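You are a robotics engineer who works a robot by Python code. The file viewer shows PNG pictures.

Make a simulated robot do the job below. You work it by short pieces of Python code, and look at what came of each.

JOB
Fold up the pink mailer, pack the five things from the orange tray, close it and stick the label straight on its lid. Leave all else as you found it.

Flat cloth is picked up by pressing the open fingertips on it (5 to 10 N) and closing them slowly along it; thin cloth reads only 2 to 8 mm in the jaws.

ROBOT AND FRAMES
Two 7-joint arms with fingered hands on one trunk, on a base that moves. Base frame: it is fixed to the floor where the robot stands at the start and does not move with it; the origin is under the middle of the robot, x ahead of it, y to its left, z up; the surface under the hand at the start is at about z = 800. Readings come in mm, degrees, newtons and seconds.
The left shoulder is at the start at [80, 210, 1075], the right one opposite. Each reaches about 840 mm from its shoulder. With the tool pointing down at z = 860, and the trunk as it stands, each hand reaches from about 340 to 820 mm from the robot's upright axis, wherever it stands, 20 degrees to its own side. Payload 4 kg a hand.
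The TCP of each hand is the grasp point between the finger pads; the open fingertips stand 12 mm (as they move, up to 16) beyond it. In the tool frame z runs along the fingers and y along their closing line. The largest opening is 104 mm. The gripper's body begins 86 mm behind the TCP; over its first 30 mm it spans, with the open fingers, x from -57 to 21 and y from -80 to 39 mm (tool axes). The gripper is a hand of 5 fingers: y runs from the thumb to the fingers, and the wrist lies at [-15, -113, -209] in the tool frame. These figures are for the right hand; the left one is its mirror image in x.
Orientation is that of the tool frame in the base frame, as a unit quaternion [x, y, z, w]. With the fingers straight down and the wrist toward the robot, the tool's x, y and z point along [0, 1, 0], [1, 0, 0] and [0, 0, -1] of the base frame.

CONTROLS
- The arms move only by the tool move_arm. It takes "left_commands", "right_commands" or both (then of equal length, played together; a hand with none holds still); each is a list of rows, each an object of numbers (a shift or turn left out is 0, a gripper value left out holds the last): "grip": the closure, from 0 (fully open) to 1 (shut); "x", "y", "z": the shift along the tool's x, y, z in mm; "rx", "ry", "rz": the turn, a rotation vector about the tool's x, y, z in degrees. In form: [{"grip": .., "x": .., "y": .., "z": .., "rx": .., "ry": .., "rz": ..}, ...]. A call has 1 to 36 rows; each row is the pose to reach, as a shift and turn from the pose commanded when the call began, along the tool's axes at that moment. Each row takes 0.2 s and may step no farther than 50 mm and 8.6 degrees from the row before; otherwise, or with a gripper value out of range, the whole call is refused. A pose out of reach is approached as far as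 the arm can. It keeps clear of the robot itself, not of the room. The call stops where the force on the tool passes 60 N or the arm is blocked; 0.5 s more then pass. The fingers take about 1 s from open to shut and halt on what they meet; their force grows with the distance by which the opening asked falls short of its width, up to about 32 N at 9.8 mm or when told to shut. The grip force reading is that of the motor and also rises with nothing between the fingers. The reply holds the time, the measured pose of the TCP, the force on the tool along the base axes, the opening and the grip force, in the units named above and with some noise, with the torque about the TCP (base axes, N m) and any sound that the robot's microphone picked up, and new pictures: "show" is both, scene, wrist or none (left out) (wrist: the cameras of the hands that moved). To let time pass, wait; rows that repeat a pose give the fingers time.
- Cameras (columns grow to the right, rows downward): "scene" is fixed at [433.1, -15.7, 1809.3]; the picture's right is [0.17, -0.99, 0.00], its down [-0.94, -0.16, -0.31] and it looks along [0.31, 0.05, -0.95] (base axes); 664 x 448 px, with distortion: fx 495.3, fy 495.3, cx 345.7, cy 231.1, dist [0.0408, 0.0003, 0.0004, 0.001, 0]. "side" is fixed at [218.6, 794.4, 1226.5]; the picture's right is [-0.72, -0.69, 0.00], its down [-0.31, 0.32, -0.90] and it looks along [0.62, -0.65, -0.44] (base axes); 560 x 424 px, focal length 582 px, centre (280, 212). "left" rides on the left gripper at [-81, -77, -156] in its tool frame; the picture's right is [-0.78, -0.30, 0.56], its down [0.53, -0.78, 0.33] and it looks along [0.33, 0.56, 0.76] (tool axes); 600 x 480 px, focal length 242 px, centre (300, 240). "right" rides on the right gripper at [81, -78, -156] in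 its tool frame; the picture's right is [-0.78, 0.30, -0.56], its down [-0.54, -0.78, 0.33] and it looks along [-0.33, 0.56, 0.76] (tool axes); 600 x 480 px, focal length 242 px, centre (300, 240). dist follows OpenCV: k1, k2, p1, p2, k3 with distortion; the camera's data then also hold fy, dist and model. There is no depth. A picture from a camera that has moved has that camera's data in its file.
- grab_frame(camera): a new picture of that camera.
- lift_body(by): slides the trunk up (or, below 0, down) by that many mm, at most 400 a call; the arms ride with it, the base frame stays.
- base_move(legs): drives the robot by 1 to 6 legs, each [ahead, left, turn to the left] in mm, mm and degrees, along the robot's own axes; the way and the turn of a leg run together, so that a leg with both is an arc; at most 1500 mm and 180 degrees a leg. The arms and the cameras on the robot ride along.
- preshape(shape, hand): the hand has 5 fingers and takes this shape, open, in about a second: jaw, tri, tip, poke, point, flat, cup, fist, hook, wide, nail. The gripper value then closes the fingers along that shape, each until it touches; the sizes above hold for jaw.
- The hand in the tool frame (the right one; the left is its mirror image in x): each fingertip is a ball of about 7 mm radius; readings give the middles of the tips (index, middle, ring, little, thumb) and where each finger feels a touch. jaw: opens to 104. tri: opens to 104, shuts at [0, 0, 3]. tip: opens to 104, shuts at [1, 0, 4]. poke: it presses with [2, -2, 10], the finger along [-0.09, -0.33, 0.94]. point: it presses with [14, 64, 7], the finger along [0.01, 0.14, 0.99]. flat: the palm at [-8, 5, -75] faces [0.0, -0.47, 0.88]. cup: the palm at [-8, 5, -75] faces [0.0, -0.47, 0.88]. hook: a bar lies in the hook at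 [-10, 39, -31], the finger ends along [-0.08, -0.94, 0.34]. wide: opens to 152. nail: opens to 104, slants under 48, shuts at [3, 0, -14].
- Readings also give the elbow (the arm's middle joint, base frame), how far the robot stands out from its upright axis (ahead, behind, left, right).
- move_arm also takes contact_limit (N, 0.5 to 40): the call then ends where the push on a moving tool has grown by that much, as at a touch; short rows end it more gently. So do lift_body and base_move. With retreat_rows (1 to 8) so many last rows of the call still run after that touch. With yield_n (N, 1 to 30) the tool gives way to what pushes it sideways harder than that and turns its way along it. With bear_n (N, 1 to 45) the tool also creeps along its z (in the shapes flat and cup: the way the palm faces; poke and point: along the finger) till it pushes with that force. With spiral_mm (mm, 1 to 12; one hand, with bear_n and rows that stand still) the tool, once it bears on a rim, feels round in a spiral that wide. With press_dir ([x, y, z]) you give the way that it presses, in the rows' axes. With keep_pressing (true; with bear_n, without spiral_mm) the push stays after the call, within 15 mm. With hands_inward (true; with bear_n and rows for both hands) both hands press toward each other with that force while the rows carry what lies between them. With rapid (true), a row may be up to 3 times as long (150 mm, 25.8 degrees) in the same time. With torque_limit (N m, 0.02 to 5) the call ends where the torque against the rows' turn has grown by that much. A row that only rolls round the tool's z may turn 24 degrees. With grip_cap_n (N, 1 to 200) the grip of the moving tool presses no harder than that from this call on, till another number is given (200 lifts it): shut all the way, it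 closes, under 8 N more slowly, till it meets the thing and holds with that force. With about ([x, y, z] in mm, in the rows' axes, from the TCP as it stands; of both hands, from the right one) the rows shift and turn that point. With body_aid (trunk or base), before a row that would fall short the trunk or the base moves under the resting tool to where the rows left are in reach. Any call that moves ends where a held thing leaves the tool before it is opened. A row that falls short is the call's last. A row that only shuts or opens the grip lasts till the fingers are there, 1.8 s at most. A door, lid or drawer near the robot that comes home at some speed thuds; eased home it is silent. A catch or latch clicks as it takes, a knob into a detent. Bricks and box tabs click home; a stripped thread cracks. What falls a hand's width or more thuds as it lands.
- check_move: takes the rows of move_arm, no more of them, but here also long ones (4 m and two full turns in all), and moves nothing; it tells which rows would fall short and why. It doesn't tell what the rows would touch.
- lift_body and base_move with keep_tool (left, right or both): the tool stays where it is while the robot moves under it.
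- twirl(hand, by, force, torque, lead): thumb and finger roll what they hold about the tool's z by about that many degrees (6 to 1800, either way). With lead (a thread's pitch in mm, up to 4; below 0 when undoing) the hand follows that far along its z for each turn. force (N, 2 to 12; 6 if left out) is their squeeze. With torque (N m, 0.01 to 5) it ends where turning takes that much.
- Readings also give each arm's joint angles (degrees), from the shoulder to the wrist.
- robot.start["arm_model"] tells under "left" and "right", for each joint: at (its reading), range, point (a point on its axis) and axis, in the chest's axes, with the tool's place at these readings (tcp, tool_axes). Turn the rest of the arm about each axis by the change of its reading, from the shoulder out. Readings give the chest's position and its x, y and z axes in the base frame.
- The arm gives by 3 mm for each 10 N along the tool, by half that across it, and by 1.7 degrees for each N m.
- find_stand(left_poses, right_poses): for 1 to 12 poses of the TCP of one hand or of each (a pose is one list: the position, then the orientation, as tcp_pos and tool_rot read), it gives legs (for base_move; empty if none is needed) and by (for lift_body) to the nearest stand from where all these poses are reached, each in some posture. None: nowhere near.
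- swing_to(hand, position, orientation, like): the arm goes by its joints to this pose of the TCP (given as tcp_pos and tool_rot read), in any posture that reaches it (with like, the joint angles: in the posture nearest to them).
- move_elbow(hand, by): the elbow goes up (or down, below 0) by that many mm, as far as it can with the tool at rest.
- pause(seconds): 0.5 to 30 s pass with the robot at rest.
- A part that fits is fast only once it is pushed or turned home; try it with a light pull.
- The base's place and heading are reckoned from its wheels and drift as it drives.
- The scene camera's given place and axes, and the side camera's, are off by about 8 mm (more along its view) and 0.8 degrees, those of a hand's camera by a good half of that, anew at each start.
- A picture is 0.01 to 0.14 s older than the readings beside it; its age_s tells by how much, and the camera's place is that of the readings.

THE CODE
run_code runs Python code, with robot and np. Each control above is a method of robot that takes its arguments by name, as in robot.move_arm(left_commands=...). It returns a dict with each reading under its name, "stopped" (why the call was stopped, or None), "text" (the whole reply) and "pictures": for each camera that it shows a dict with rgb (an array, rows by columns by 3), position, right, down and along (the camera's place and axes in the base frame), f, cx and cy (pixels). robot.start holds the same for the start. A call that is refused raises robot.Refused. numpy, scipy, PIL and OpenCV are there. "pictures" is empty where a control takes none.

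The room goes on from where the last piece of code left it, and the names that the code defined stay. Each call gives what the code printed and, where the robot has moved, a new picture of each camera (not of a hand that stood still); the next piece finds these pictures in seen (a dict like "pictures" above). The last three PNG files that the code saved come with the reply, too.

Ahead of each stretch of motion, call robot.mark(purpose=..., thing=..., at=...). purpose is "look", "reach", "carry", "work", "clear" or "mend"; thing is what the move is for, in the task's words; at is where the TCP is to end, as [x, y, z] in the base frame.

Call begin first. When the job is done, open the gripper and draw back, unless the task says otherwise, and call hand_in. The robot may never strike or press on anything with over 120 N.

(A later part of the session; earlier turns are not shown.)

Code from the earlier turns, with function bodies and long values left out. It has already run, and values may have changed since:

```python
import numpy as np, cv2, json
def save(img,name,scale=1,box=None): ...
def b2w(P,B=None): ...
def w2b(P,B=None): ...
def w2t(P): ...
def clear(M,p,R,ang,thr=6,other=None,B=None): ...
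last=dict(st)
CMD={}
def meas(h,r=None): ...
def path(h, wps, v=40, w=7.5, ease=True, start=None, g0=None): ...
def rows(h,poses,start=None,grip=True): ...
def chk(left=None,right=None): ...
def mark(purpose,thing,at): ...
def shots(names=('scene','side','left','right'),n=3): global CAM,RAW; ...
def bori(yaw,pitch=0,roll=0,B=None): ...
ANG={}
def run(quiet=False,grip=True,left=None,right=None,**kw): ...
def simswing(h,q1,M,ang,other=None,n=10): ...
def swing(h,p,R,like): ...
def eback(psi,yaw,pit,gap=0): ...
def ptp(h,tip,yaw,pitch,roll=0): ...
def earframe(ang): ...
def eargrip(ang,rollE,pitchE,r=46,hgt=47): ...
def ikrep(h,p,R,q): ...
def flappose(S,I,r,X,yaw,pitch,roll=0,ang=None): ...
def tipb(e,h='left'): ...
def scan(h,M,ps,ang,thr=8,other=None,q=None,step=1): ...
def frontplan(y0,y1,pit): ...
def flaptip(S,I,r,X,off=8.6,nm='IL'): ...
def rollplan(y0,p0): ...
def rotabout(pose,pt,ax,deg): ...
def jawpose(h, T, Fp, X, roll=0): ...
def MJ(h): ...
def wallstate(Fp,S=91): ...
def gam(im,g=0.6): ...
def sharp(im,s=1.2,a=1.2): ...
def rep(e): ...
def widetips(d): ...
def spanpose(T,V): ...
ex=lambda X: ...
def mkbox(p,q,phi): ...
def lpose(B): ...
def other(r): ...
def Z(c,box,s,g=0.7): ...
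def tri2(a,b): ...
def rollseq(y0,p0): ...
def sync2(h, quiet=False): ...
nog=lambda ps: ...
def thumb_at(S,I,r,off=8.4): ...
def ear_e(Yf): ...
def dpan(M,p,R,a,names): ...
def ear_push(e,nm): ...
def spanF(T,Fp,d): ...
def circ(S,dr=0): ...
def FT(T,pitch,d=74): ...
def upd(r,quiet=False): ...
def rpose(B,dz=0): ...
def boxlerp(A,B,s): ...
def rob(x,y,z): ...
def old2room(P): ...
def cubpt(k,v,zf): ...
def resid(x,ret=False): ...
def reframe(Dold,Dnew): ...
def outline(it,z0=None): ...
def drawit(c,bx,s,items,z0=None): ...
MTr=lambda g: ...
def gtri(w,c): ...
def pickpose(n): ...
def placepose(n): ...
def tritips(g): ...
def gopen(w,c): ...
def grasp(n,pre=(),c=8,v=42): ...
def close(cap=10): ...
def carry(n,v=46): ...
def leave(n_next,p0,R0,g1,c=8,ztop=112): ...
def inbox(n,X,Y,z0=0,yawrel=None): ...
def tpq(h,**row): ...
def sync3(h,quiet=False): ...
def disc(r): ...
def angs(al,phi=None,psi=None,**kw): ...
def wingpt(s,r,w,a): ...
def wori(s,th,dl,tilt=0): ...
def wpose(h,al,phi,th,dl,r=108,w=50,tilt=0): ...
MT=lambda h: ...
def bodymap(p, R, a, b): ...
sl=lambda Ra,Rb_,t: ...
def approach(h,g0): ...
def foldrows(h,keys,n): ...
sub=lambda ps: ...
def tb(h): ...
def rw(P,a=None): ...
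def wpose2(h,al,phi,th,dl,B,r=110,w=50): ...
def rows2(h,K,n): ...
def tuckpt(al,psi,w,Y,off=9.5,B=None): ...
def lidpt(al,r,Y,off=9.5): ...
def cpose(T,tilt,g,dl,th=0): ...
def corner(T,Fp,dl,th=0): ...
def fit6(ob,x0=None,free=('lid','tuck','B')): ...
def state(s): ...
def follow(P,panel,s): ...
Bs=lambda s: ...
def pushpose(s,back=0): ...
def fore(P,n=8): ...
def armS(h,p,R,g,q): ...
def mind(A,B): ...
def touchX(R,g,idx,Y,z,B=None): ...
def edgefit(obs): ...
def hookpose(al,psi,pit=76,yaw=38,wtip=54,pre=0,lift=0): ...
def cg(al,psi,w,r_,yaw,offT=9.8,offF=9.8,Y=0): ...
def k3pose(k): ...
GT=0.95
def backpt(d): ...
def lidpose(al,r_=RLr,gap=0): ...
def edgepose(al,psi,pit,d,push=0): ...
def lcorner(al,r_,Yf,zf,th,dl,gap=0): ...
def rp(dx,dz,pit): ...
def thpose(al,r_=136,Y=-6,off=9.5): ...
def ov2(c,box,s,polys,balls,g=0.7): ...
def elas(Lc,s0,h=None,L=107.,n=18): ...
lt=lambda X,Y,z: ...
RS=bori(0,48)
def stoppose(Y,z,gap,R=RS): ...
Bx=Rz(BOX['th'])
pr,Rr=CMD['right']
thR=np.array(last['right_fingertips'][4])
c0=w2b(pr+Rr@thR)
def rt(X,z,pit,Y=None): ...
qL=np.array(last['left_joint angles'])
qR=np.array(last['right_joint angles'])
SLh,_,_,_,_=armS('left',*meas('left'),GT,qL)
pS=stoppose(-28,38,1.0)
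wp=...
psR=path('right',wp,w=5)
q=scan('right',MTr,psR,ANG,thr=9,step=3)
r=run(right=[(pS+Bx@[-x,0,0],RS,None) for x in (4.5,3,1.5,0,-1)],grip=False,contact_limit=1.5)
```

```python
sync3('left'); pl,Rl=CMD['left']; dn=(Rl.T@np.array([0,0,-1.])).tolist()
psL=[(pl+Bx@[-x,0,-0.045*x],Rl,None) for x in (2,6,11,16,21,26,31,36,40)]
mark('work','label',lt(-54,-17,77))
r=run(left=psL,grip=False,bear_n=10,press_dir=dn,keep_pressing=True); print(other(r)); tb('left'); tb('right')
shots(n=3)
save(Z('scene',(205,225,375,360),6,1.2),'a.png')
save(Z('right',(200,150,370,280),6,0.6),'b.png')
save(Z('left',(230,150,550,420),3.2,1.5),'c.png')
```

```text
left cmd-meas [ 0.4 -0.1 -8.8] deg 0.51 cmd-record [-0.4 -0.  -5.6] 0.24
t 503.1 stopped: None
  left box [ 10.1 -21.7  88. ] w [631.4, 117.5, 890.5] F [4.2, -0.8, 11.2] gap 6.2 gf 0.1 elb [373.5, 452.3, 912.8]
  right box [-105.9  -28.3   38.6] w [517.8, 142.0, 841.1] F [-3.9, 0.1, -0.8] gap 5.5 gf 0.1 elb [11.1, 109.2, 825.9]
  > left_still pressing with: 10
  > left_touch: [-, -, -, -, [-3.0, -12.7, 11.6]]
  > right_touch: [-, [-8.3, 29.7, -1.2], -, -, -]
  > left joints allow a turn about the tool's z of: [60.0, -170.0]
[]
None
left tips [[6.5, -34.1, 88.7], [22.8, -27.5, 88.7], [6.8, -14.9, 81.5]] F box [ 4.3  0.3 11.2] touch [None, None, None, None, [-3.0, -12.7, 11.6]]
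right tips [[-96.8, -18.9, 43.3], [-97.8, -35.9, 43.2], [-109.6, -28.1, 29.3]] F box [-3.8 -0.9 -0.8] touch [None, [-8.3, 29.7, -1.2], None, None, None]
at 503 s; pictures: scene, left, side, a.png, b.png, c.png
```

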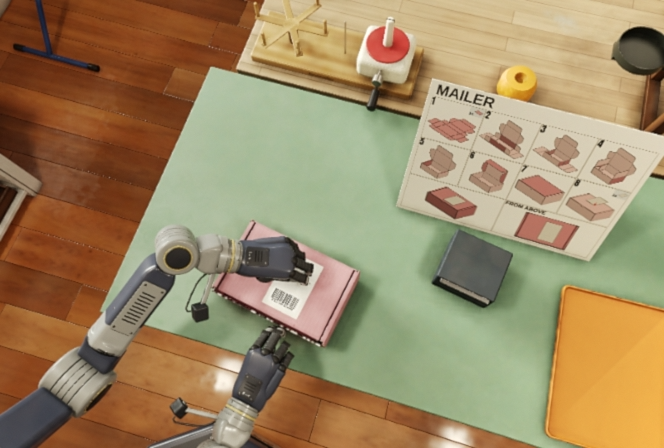

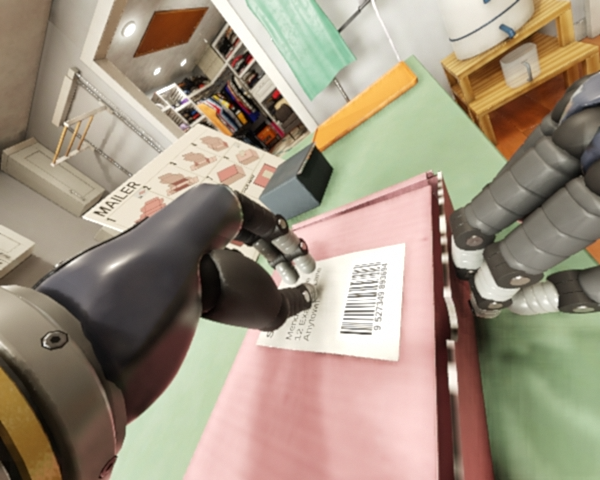

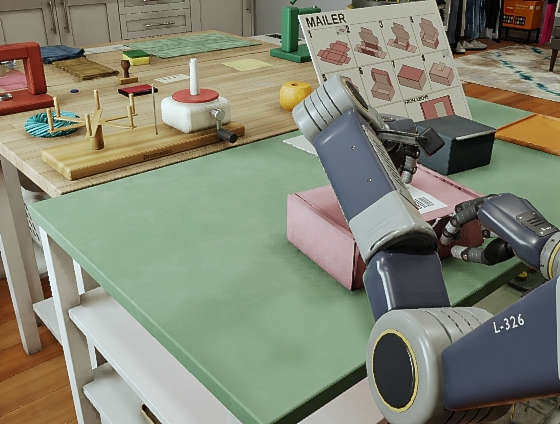

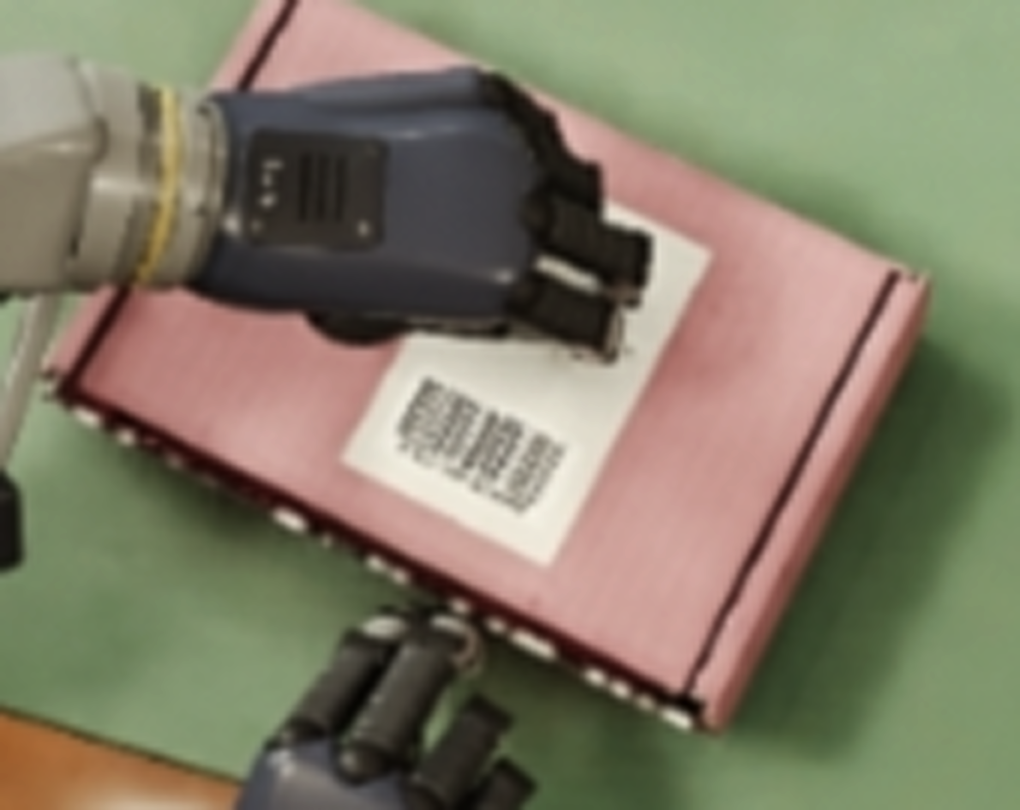

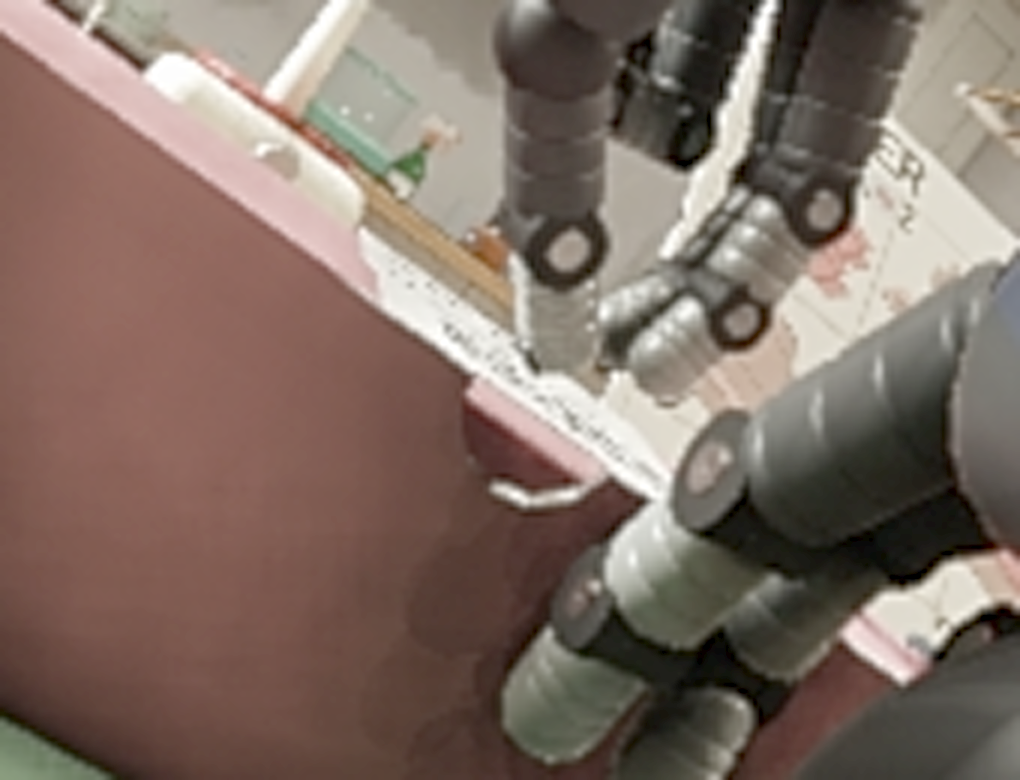

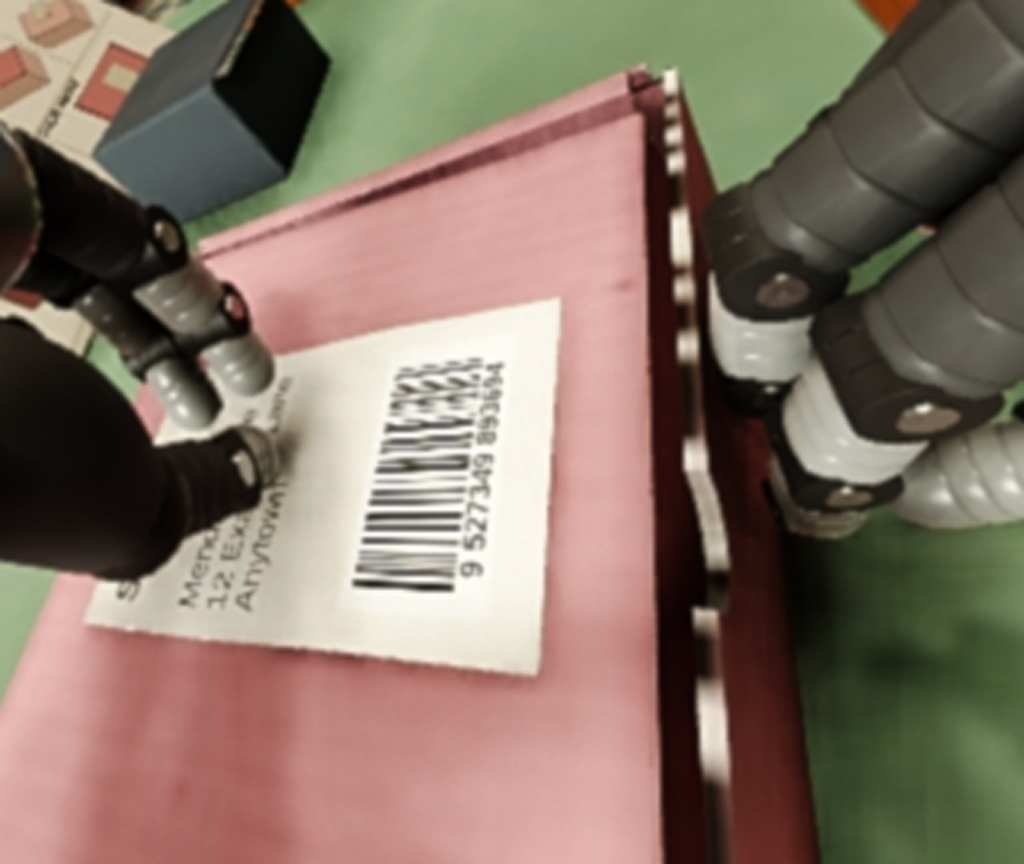

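```python
sync3('left'); pl,Rl=CMD['left']
psL=[(pl+Bx@[-x,0,-0.04*x],Rl,None) for x in (3,8,13,18,23,28,33,38,43,48,53,57,60,60)]
SR_,_,_,_,_=armS('right',*meas('right'),GT,np.array(last['right_joint angles'])); SL_,q2,e2,_,_=armS('left',psL[-1][0]+[0,0,8],Rl,GT,np.array(last['left_joint angles'])); print(mind(SL_,SR_),np.round(q2),e2)
mark('work','label',lt(-54,-17,77))
r=run(left=psL,grip=False,bear_n=10,press_dir=dn); print(other(r)); tb('left'); tb('right')
shots(n=3)
save(Z('scene',(205,225,375,360),6,1.2),'a.png')
save(Z('right',(200,150,370,280),6,0.6),'b.png')
save(Z('left',(130,150,450,420),3.2,1.5),'c.png')
```

```text
left cmd-meas [-4.  -0.8 -6.9] deg 0.68 cmd-record [-4.  -0.8 -6.9] 0.68
30 [  5.  39. -22.  80.  56. -70. -41.] 0.0
t 506.4 stopped: None
  left box [-52.3 -22.   86.2] w [571.2, 133.8, 888.7] F [2.9, -0.4, 9.5] gap 5.6 gf 0.0 elb [337.1, 466.4, 879.2]
  right box [-106.2  -28.2   38.7] w [517.6, 142.1, 841.2] F [-2.8, -0.1, -0.5] gap 4.4 gf 0.1 elb [11.1, 109.2, 825.9]
  > left_touch: [-, -, -, -, [-2.2, -13.6, 12.1]]
  > right_touch: [-, [-8.0, 29.4, 0.4], -, -, -]
  > left joints allow a turn about the tool's z of: [130.0, -220.0]
[]
None
left tips [[-55.9, -34.4, 86.9], [-39.5, -27.8, 86.9], [-55.6, -15.2, 79.7]] F box [2.9 0.4 9.5] touch [None, None, None, None, [-2.2, -13.6, 12.1]]
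right tips [[-97.1, -18.9, 43.4], [-96.1, -35.9, 42.9], [-109.8, -28.1, 29.4]] F box [-2.7 -0.8 -0.5] touch [None, [-8.0, 29.4, 0.4], None, None, None]
at 506 s; pictures: scene, left, side, a.png, b.png, c.png
```

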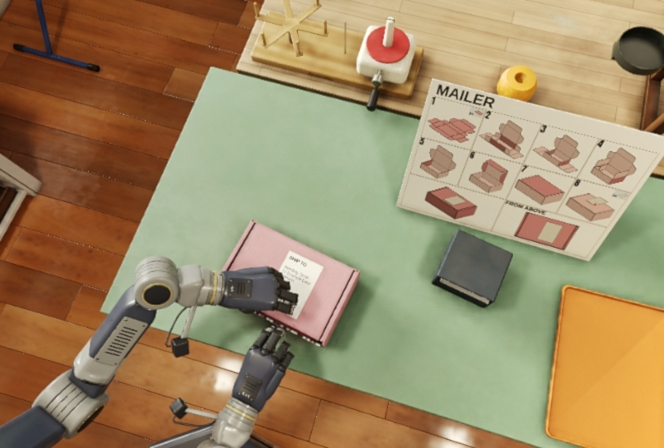

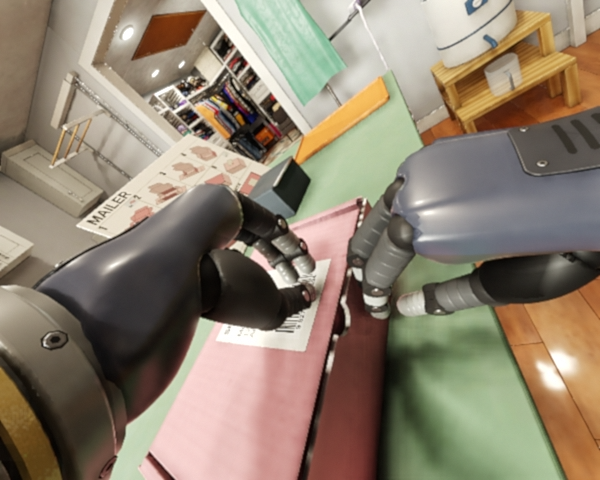

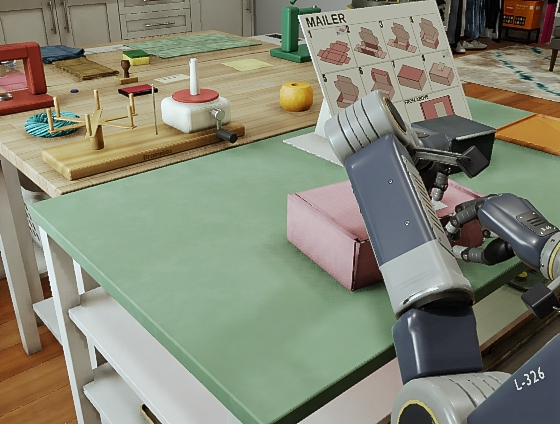

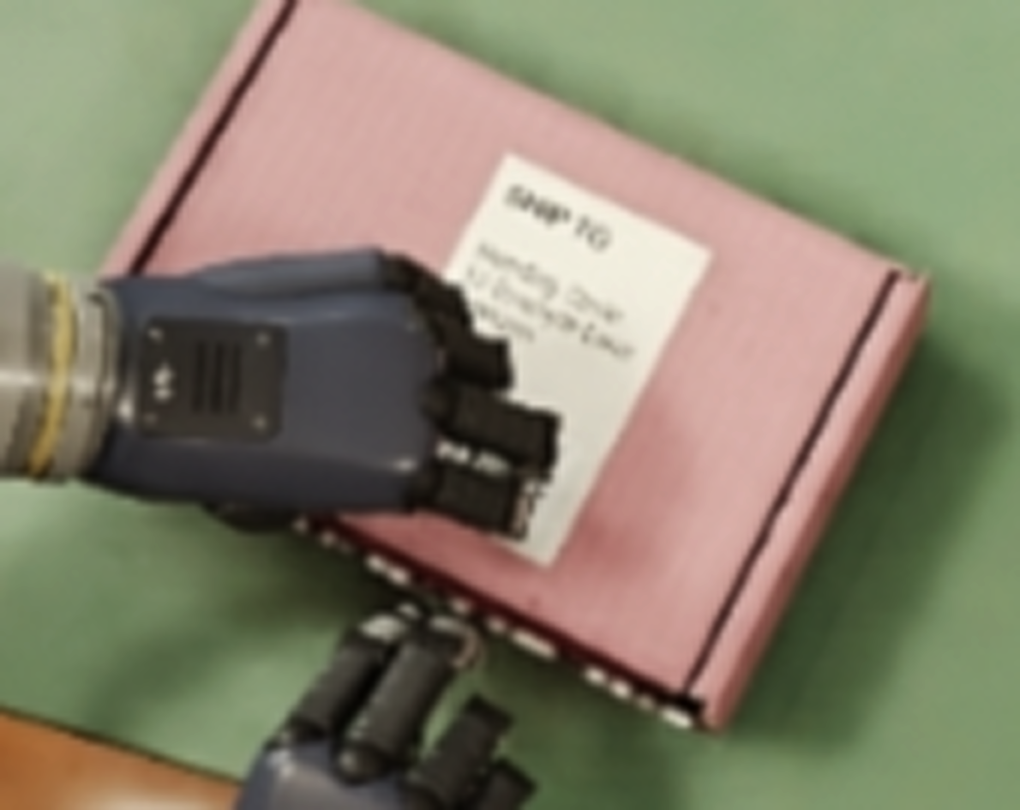

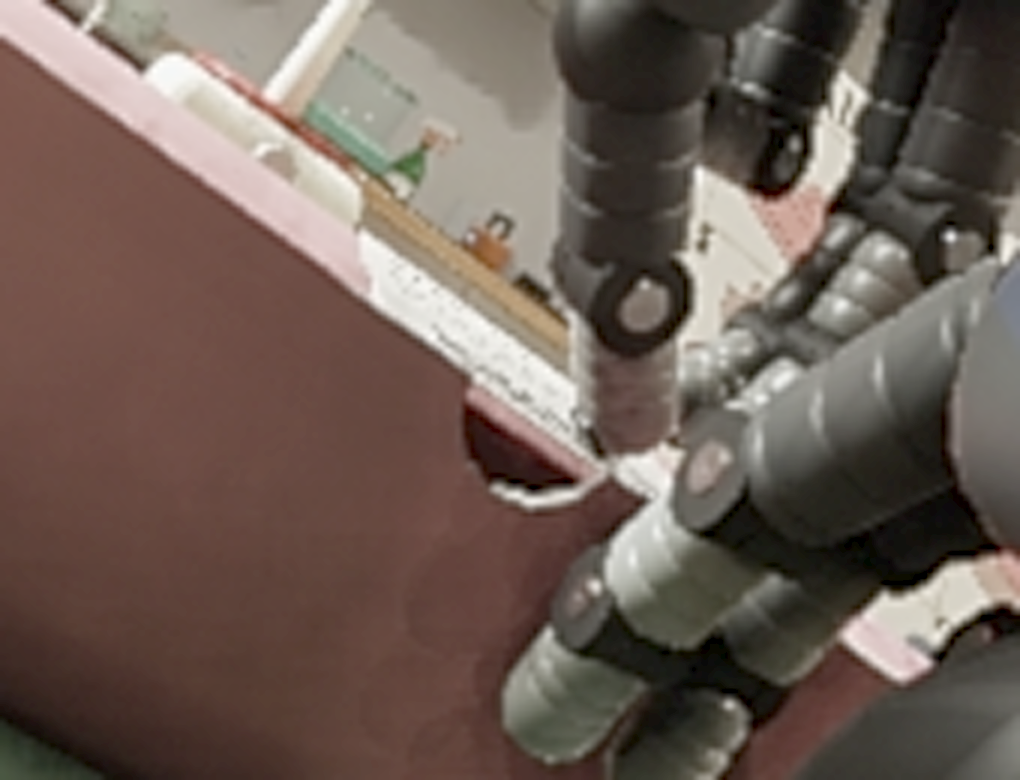

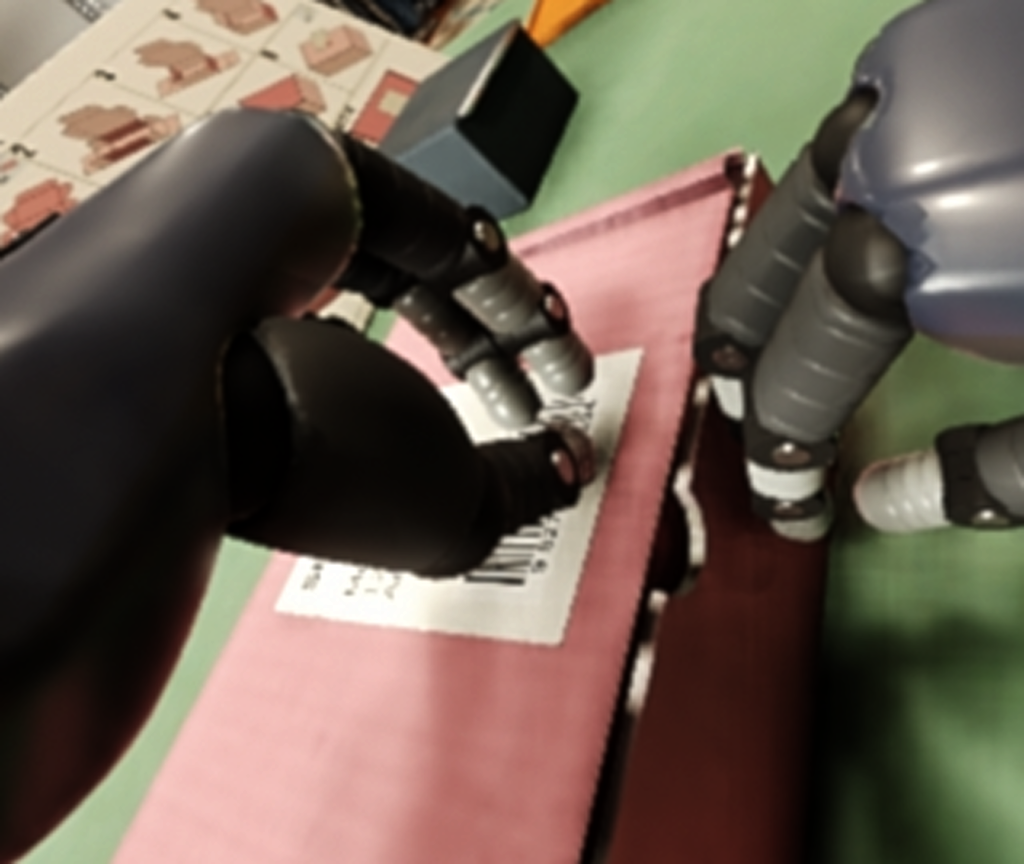

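```python
sync3('left'); pl,Rl=CMD['left']
t0=np.array([-55.6,-15.2])
def rub(pts,step=8,t0=t0,dz=0):
    P=np.array([t0]+pts,float); s=np.r_[0,np.cumsum(np.linalg.norm(np.diff(P,axis=0),axis=1))]; n=int(np.ceil(s[-1]/step))+1
    w=np.ones(n); w[0]=w[-1]=0.5; ss=np.cumsum(w)/w.sum()*s[-1]
    return [(pl+Bx@[np.interp(t,s,P[:,0])-t0[0],np.interp(t,s,P[:,1])-t0[1],0.03*(np.interp(t,s,P[:,0])-t0[0])+dz],Rl,None) for t in ss]
off=Bx.T@(pl-meas('left')[0]); print(off)
psL=rub([(-50,4),(-42,10),(42,10),(48,4),(48,-17)],t0=t0+off[:2],dz=1.5)
print(len(psL))
mark('work','label',lt(48,-17,81))
r=run(left=psL,grip=False,bear_n=7,press_dir=dn,keep_pressing=True); print(other(r)); tb('left'); tb('right')
shots(n=3)
save(Z('scene',(205,225,375,360),6,1.2),'a.png')
save(Z('left',(280,150,600,420),3.2,1.5),'c.png')
```

```text
left cmd-meas [-1.7 -1.2 -7.5] deg 0.59 cmd-record [-1.7 -1.2 -7.5] 0.59
[-1.3 -1.6 -7.5]
20
t 510.9 stopped: None
  left box [ 52.9 -22.7  90. ] w [672.4, 105.2, 892.5] F [1.6, 2.7, 6.2] gap 4.5 gf 0.1 elb [402.1, 434.6, 944.1]
  right box [-106.1  -27.4   38.4] w [517.9, 142.9, 840.9] F [-0.8, -1.0, -0.2] gap 5.3 gf 0.1 elb [11.1, 109.2, 825.9]
  > left_still pressing with: 7
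  > left_touch: [-, -, -, -, [-0.3, -14.1, 11.7]]
  > left joints allow a turn about the tool's z of: [30.0, -150.0]
[]
None
left tips [[49.2, -35.1, 90.6], [65.6, -28.5, 90.6], [51.7, -13.9, 82.8]] F box [0.8 3.  6.2] touch [None, None, None, None, [-0.3, -14.1, 11.7]]
right tips [[-97.0, -18.0, 43.0], [-96.6, -35.8, 43.3], [-109.8, -27.2, 29.1]] F box [-0.5 -1.2 -0.2] touch [None, [-8.0, 29.4, 0.4], None, None, None]
at 511 s; pictures: scene, left, side, a.png, c.png
```

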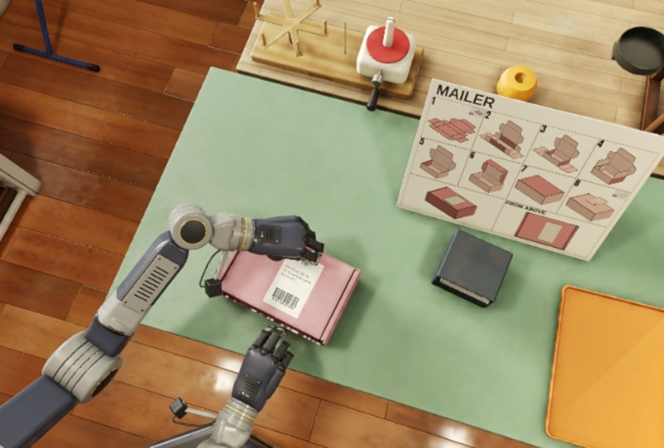

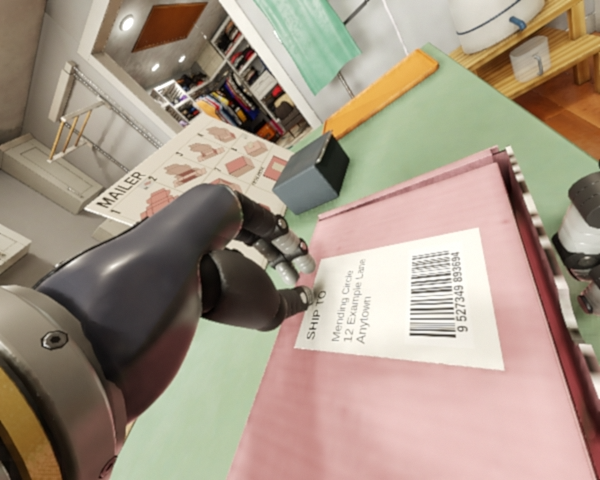

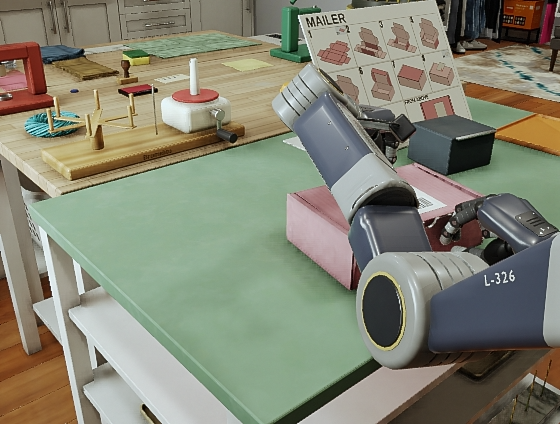

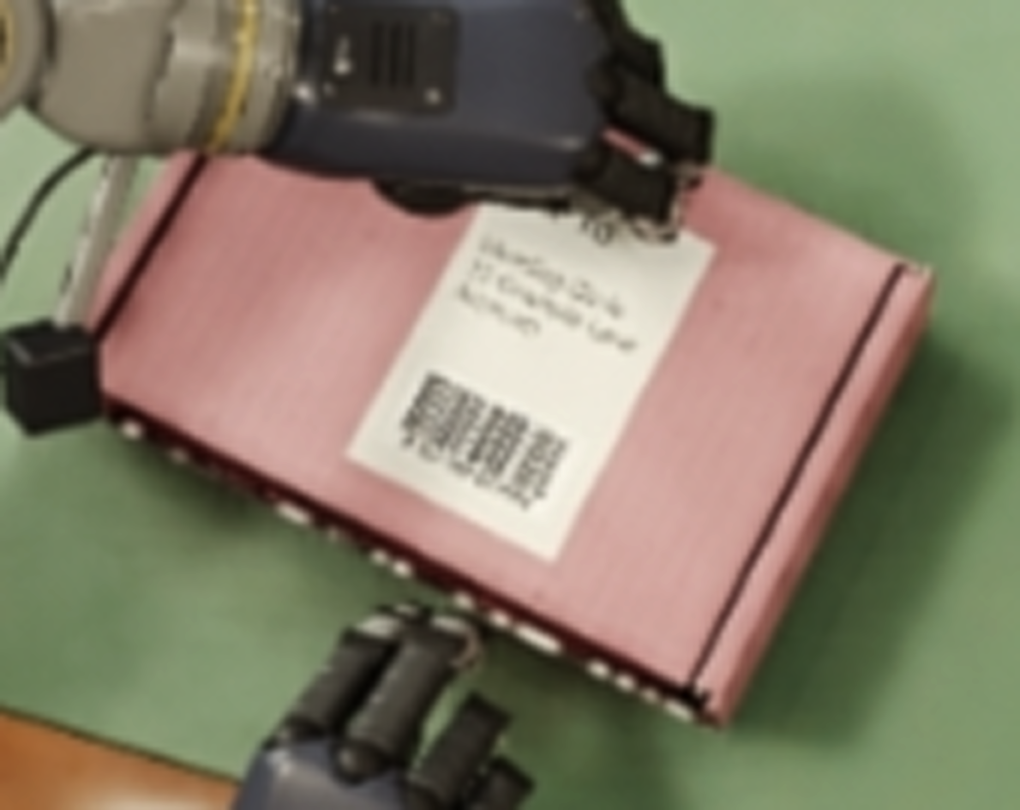

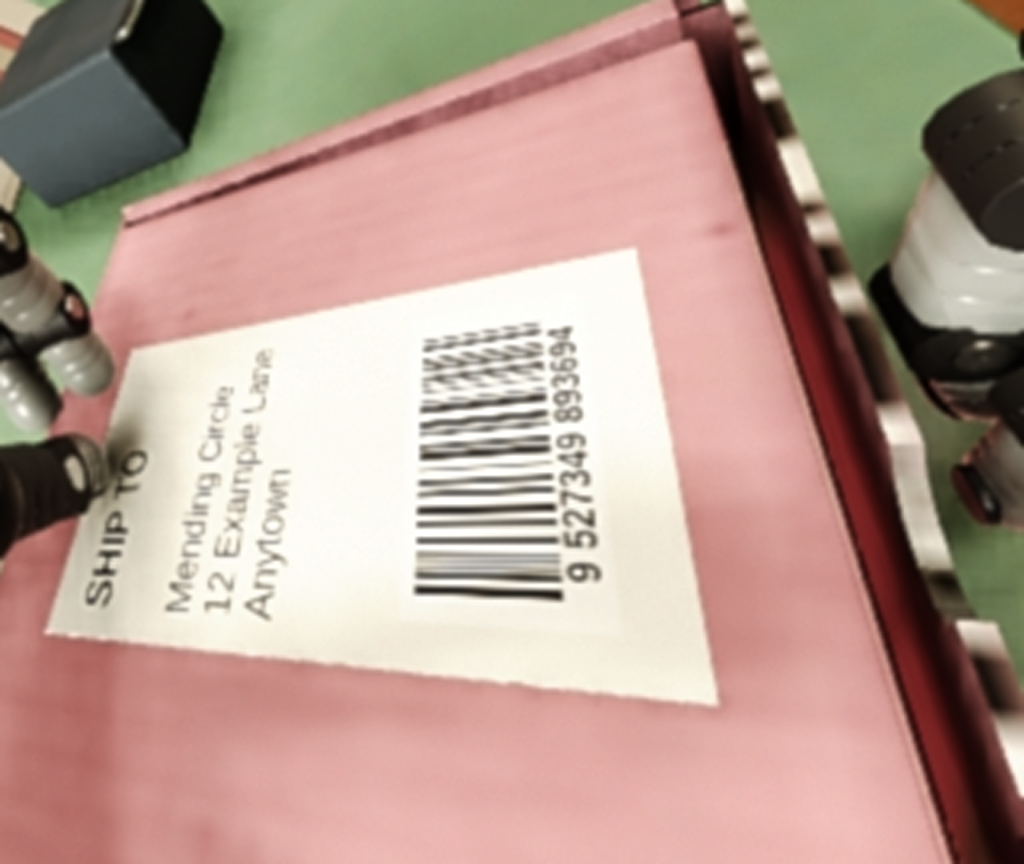

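```python
sync3('left'); pl,Rl=CMD['left']
off=Bx.T@(pl-meas('left')[0])
psL=rub([(49,-37),(43,-43),(-51,-43)],t0=np.array([51.7,-13.9])+off[:2]-[0,2],dz=-0.5)
SL_,q2,e2,_,_=armS('left',psL[-1][0]+[0,0,6],Rl,GT,np.array(last['left_joint angles'])); print(len(psL),mind(SL_,SR_),np.round(q2),e2)
assert mind(SL_,SR_)>15
mark('work','label',lt(-50,-43,80))
r=run(left=psL,grip=False,bear_n=8,press_dir=dn); print(other(r)); tb('left'); tb('right')
```

```text
left cmd-meas [-1.7 -0.6 -4.6] deg 0.19 cmd-record [-1.7 -0.6 -4.6] 0.19
17 29 [  1.  41. -21.  78.  54. -68. -40.] 0.0
t 514.6 stopped: None
  left box [-48.4 -48.9  86.1] w [567.8, 106.8, 888.6] F [2.8, -1.1, 7.9] gap 4.1 gf 0.1 elb [338.8, 452.1, 882.3]
  right box [-106.1  -27.9   38.4] w [517.8, 142.4, 840.9] F [-0.7, 0.1, -0.3] gap 5.3 gf 0.0 elb [11.1, 109.2, 825.9]
  > left_touch: [-, -, -, -, [-2.5, -14.1, 12.2]]
  > left joints allow a turn about the tool's z of: [110.0, -210.0]
[]
None
left tips [[-52.0, -61.3, 86.8], [-35.7, -54.7, 86.7], [-50.8, -42.0, 79.1]] F box [ 3.  -0.3  7.9] touch [None, None, None, None, [-2.5, -14.1, 12.2]]
right tips [[-96.9, -18.5, 43.0], [-96.6, -36.3, 43.3], [-109.8, -27.7, 29.1]] F box [-0.7 -0.1 -0.3] touch [None, [-8.0, 29.4, 0.4], None, None, None]
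at 515 s; pictures: scene, left, side
```

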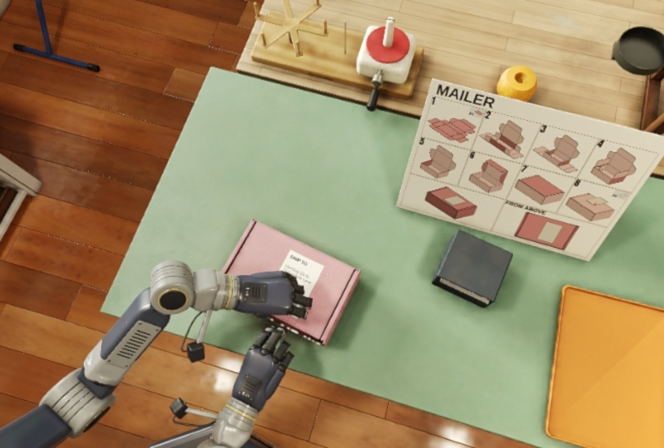

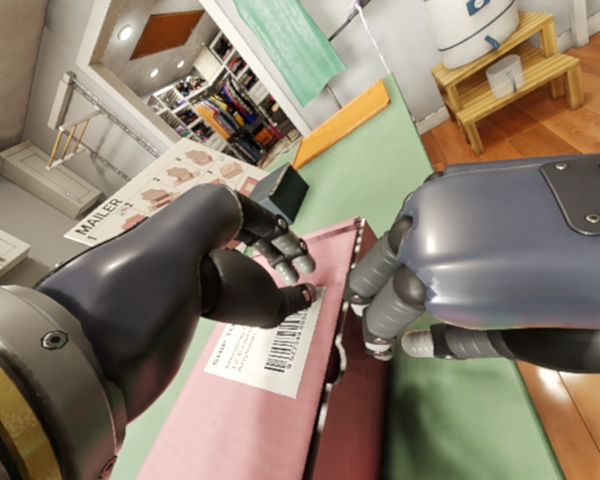

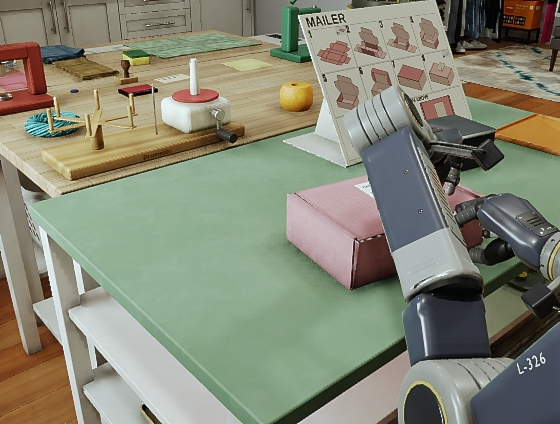

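```python
sync3('left'); sync3('right'); pl,Rl=CMD['left']; pr,Rr=CMD['right']
Lw=[(pl+Bx@[0,0,22],Rl,GT,10),(b2w([-45,10,150]),Rl,0.85,32),(b2w([-40,120,195]),bori(-50,26),0.35,40),(b2w([-40,215,215]),bori(-40,28),0.0,36)]
Rw=[(pr+Bx@[-18,-2,4],Rr,GT,9),(b2w([-132,-80,80]),RS,0.9,32),(b2w([-132,-170,150]),RS,0.4,40),(b2w([-132,-235,200]),RS,0.0,36)]
psL=path('left',Lw); psR=path('right',Rw); n=max(len(psL),len(psR)); psL+=[psL[-1]]*(n-len(psL)); psR+=[psR[-1]]*(n-len(psR))
qL=np.array(last['left_joint angles']); qR=np.array(last['right_joint angles'])
for (p1,R1,g1),(p2,R2,g2) in zip(psL,psR):
    A,qL,e1,_,_=armS('left',p1,R1,g1,qL); B_,qR,e2,_,_=armS('right',p2,R2,g2,qR)
    print(np.round(w2b(p1)),round(g1,2),np.round(w2b(p2)),round(g2,2),e1,e2,mind(A,B_),'|',clear(MT('left')(g1),p1,R1,ANG,thr=15),'|',clear(MTr(g2),p2,R2,ANG,thr=15))
chk(left=psL,right=psR)
```

```text
left cmd-meas [-1.9 -0.4 -5.1] deg 0.35 cmd-record [-1.9 -0.4 -5.1] 0.35
right cmd-meas [ 0.9 -0.4 -0.5] deg 0.27 cmd-record [ 0.8 -0.5 -0.9] 0.18
[-50. -50.  86.] 0.95 [-109.  -28.   39.] 0.95 0.0 0.0 31 | lid-th3:3 tuck-th3:15 | F-mf2:7
[-50. -50.  95.] 0.95 [-117.  -29.   41.] 0.95 0.0 0.0 41 | lid-th3:12 | 
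[-50. -47. 106.] 0.94 [-124.  -36.   46.] 0.94 0.0 0.0 51 |  | 
[-48. -23. 124.] 0.91 [-128.  -59.   64.] 0.92 0.0 0.0 65 |  | 
[-46.   0. 142.] 0.87 [-132.  -83.   82.] 0.89 0.0 0.0 86 |  | 
[-44.  30. 158.] 0.76 [-132. -112.  105.] 0.72 0.0 0.0 121 |  | 
[-43.  65. 172.] 0.6 [-132. -141.  127.] 0.56 0.0 0.0 170 |  | 
[-41.  99. 186.] 0.45 [-132. -170.  150.] 0.4 0.0 0.0 225 |  | 
[-40. 133. 198.] 0.3 [-132. -196.  170.] 0.24 0.0 0.0 263 |  | 
[-40. 166. 205.] 0.18 [-132. -222.  190.] 0.08 0.0 0.3 304 |  | 
[-40. 199. 212.] 0.06 [-132. -235.  200.] 0.0 0.0 2.7 336 |  | 
[-40. 215. 215.] 0.0 [-132. -235.  200.] 0.0 0.0 2.7 347 |  | 
check: right hand would fall short: row 11, 12 (row 11: joint 2, 5 at its end (1 is at the shoulder); short by 17.0 mm and 0.0 degrees; another posture of the arm reaches the last pose; with body_aid the robot looks for a place from which the rows are in reach)
left fingertips at the last pose, as now bent (base frame): [[644.0, 346.0, 1018.0], [660.0, 355.0, 1019.0], [648.0, 400.0, 1064.0], [655.0, 409.0, 1068.0], [642.0, 365.0, 1010.0]]
right fingertips at the last pose, as now bent (base frame): [[450.0, -44.0, 1008.0], [445.0, -61.0, 1008.0], [388.0, -62.0, 1034.0], [380.0, -72.0, 1038.0], [434.0, -49.0, 993.0]]
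at 515 s; pictures: scene, side
```

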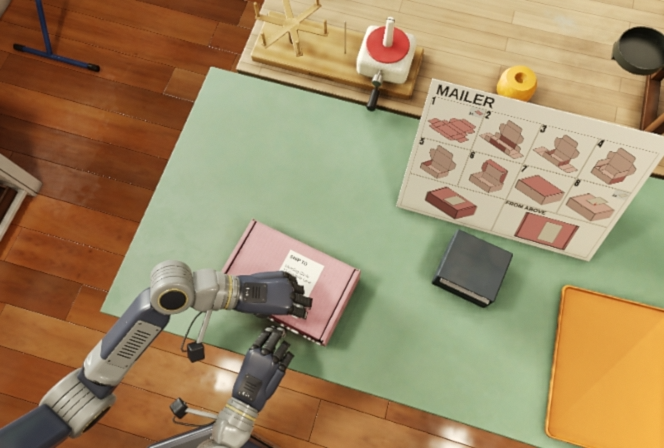

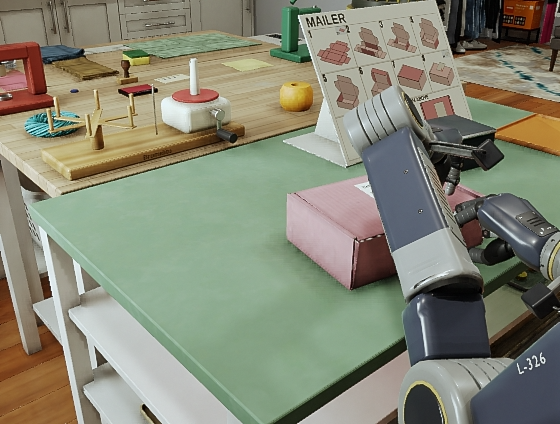

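```python
Rw=[(pr+Bx@[-18,-2,4],Rr,GT,9),(b2w([-132,-80,80]),bori(2,50),0.9,32),(b2w([-132,-170,140]),bori(10,58),0.4,40),(b2w([-128,-240,175]),bori(15,64),0.0,36)]
psR=path('right',Rw); psL=path('left',Lw); n=max(len(psL),len(psR)); psL+=[psL[-1]]*(n-len(psL)); psR+=[psR[-1]]*(n-len(psR))
qR=np.array(last['right_joint angles']); dm=[]
for p2,R2,g2 in psR:
    B_,qR,e2,_,_=armS('right',p2,R2,g2,qR); Q=w2t(B_[:,:3]); dm.append(round((np.linalg.norm(np.maximum(0,np.c_[-Q[:,0],-Q[:,1],Q[:,2]]),axis=1)-B_[:,3]).min()))
print(dm,np.round(qR))
t=robot.check_move(left_commands=rows('left',psL),right_commands=rows('right',psR))['text']; print(t[:200])
if 'every row is in reach' in t:
    mark('clear','mailer',psL[-1][0])
    r=run(left=psL,right=psR); print(other(r))
    shots(n=6)
    save(Z('scene',(205,210,375,360),6,1.2),'a.png')
    save(Z('side',(270,150,510,300),4.5,0.8),'b.png')
    save(np.hstack([Z('left',(250,150,600,480),2,1.2),Z('right',(0,120,330,450),2,0.8)]),'c.png')
```

```text
[24, 26, 34, 52, 69, 83, 98, 108, 116, 120, 120, 120] [-40.  -8.  66. 117.  86. -39. -66.]
every row is in reach
left fingertips at the last pose, as now bent (base frame): [[644.0, 346.0, 1018.0], [660.0, 355.0, 1019.0], [648.0, 400.0, 1064.0], [655.0, 409.0, 1068.0], [642.0, 365.0, 1010.0
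t 518.4 stopped: None
  left box [-39.3 214.4 214.2] w [646.5, 358.3, 1016.7] F [-0.4, 0.4, -0.4] gap 100.7 gf 0.1 elb [367.4, 529.9, 903.7]
  right box [-127.2 -239.9  175.1] w [441.1, -56.4, 977.6] F [-0.1, 0.8, 0.2] gap 98.9 gf 0.0 elb [-96.7, -58.8, 912.6]
  > left joints allow a turn about the tool's z of: [150.0, -240.0]
  > right joints allow a turn about the tool's z of: [320.0, -130.0]
[]
None
at 518 s; pictures: scene, right, left, side, a.png, b.png, c.png
```

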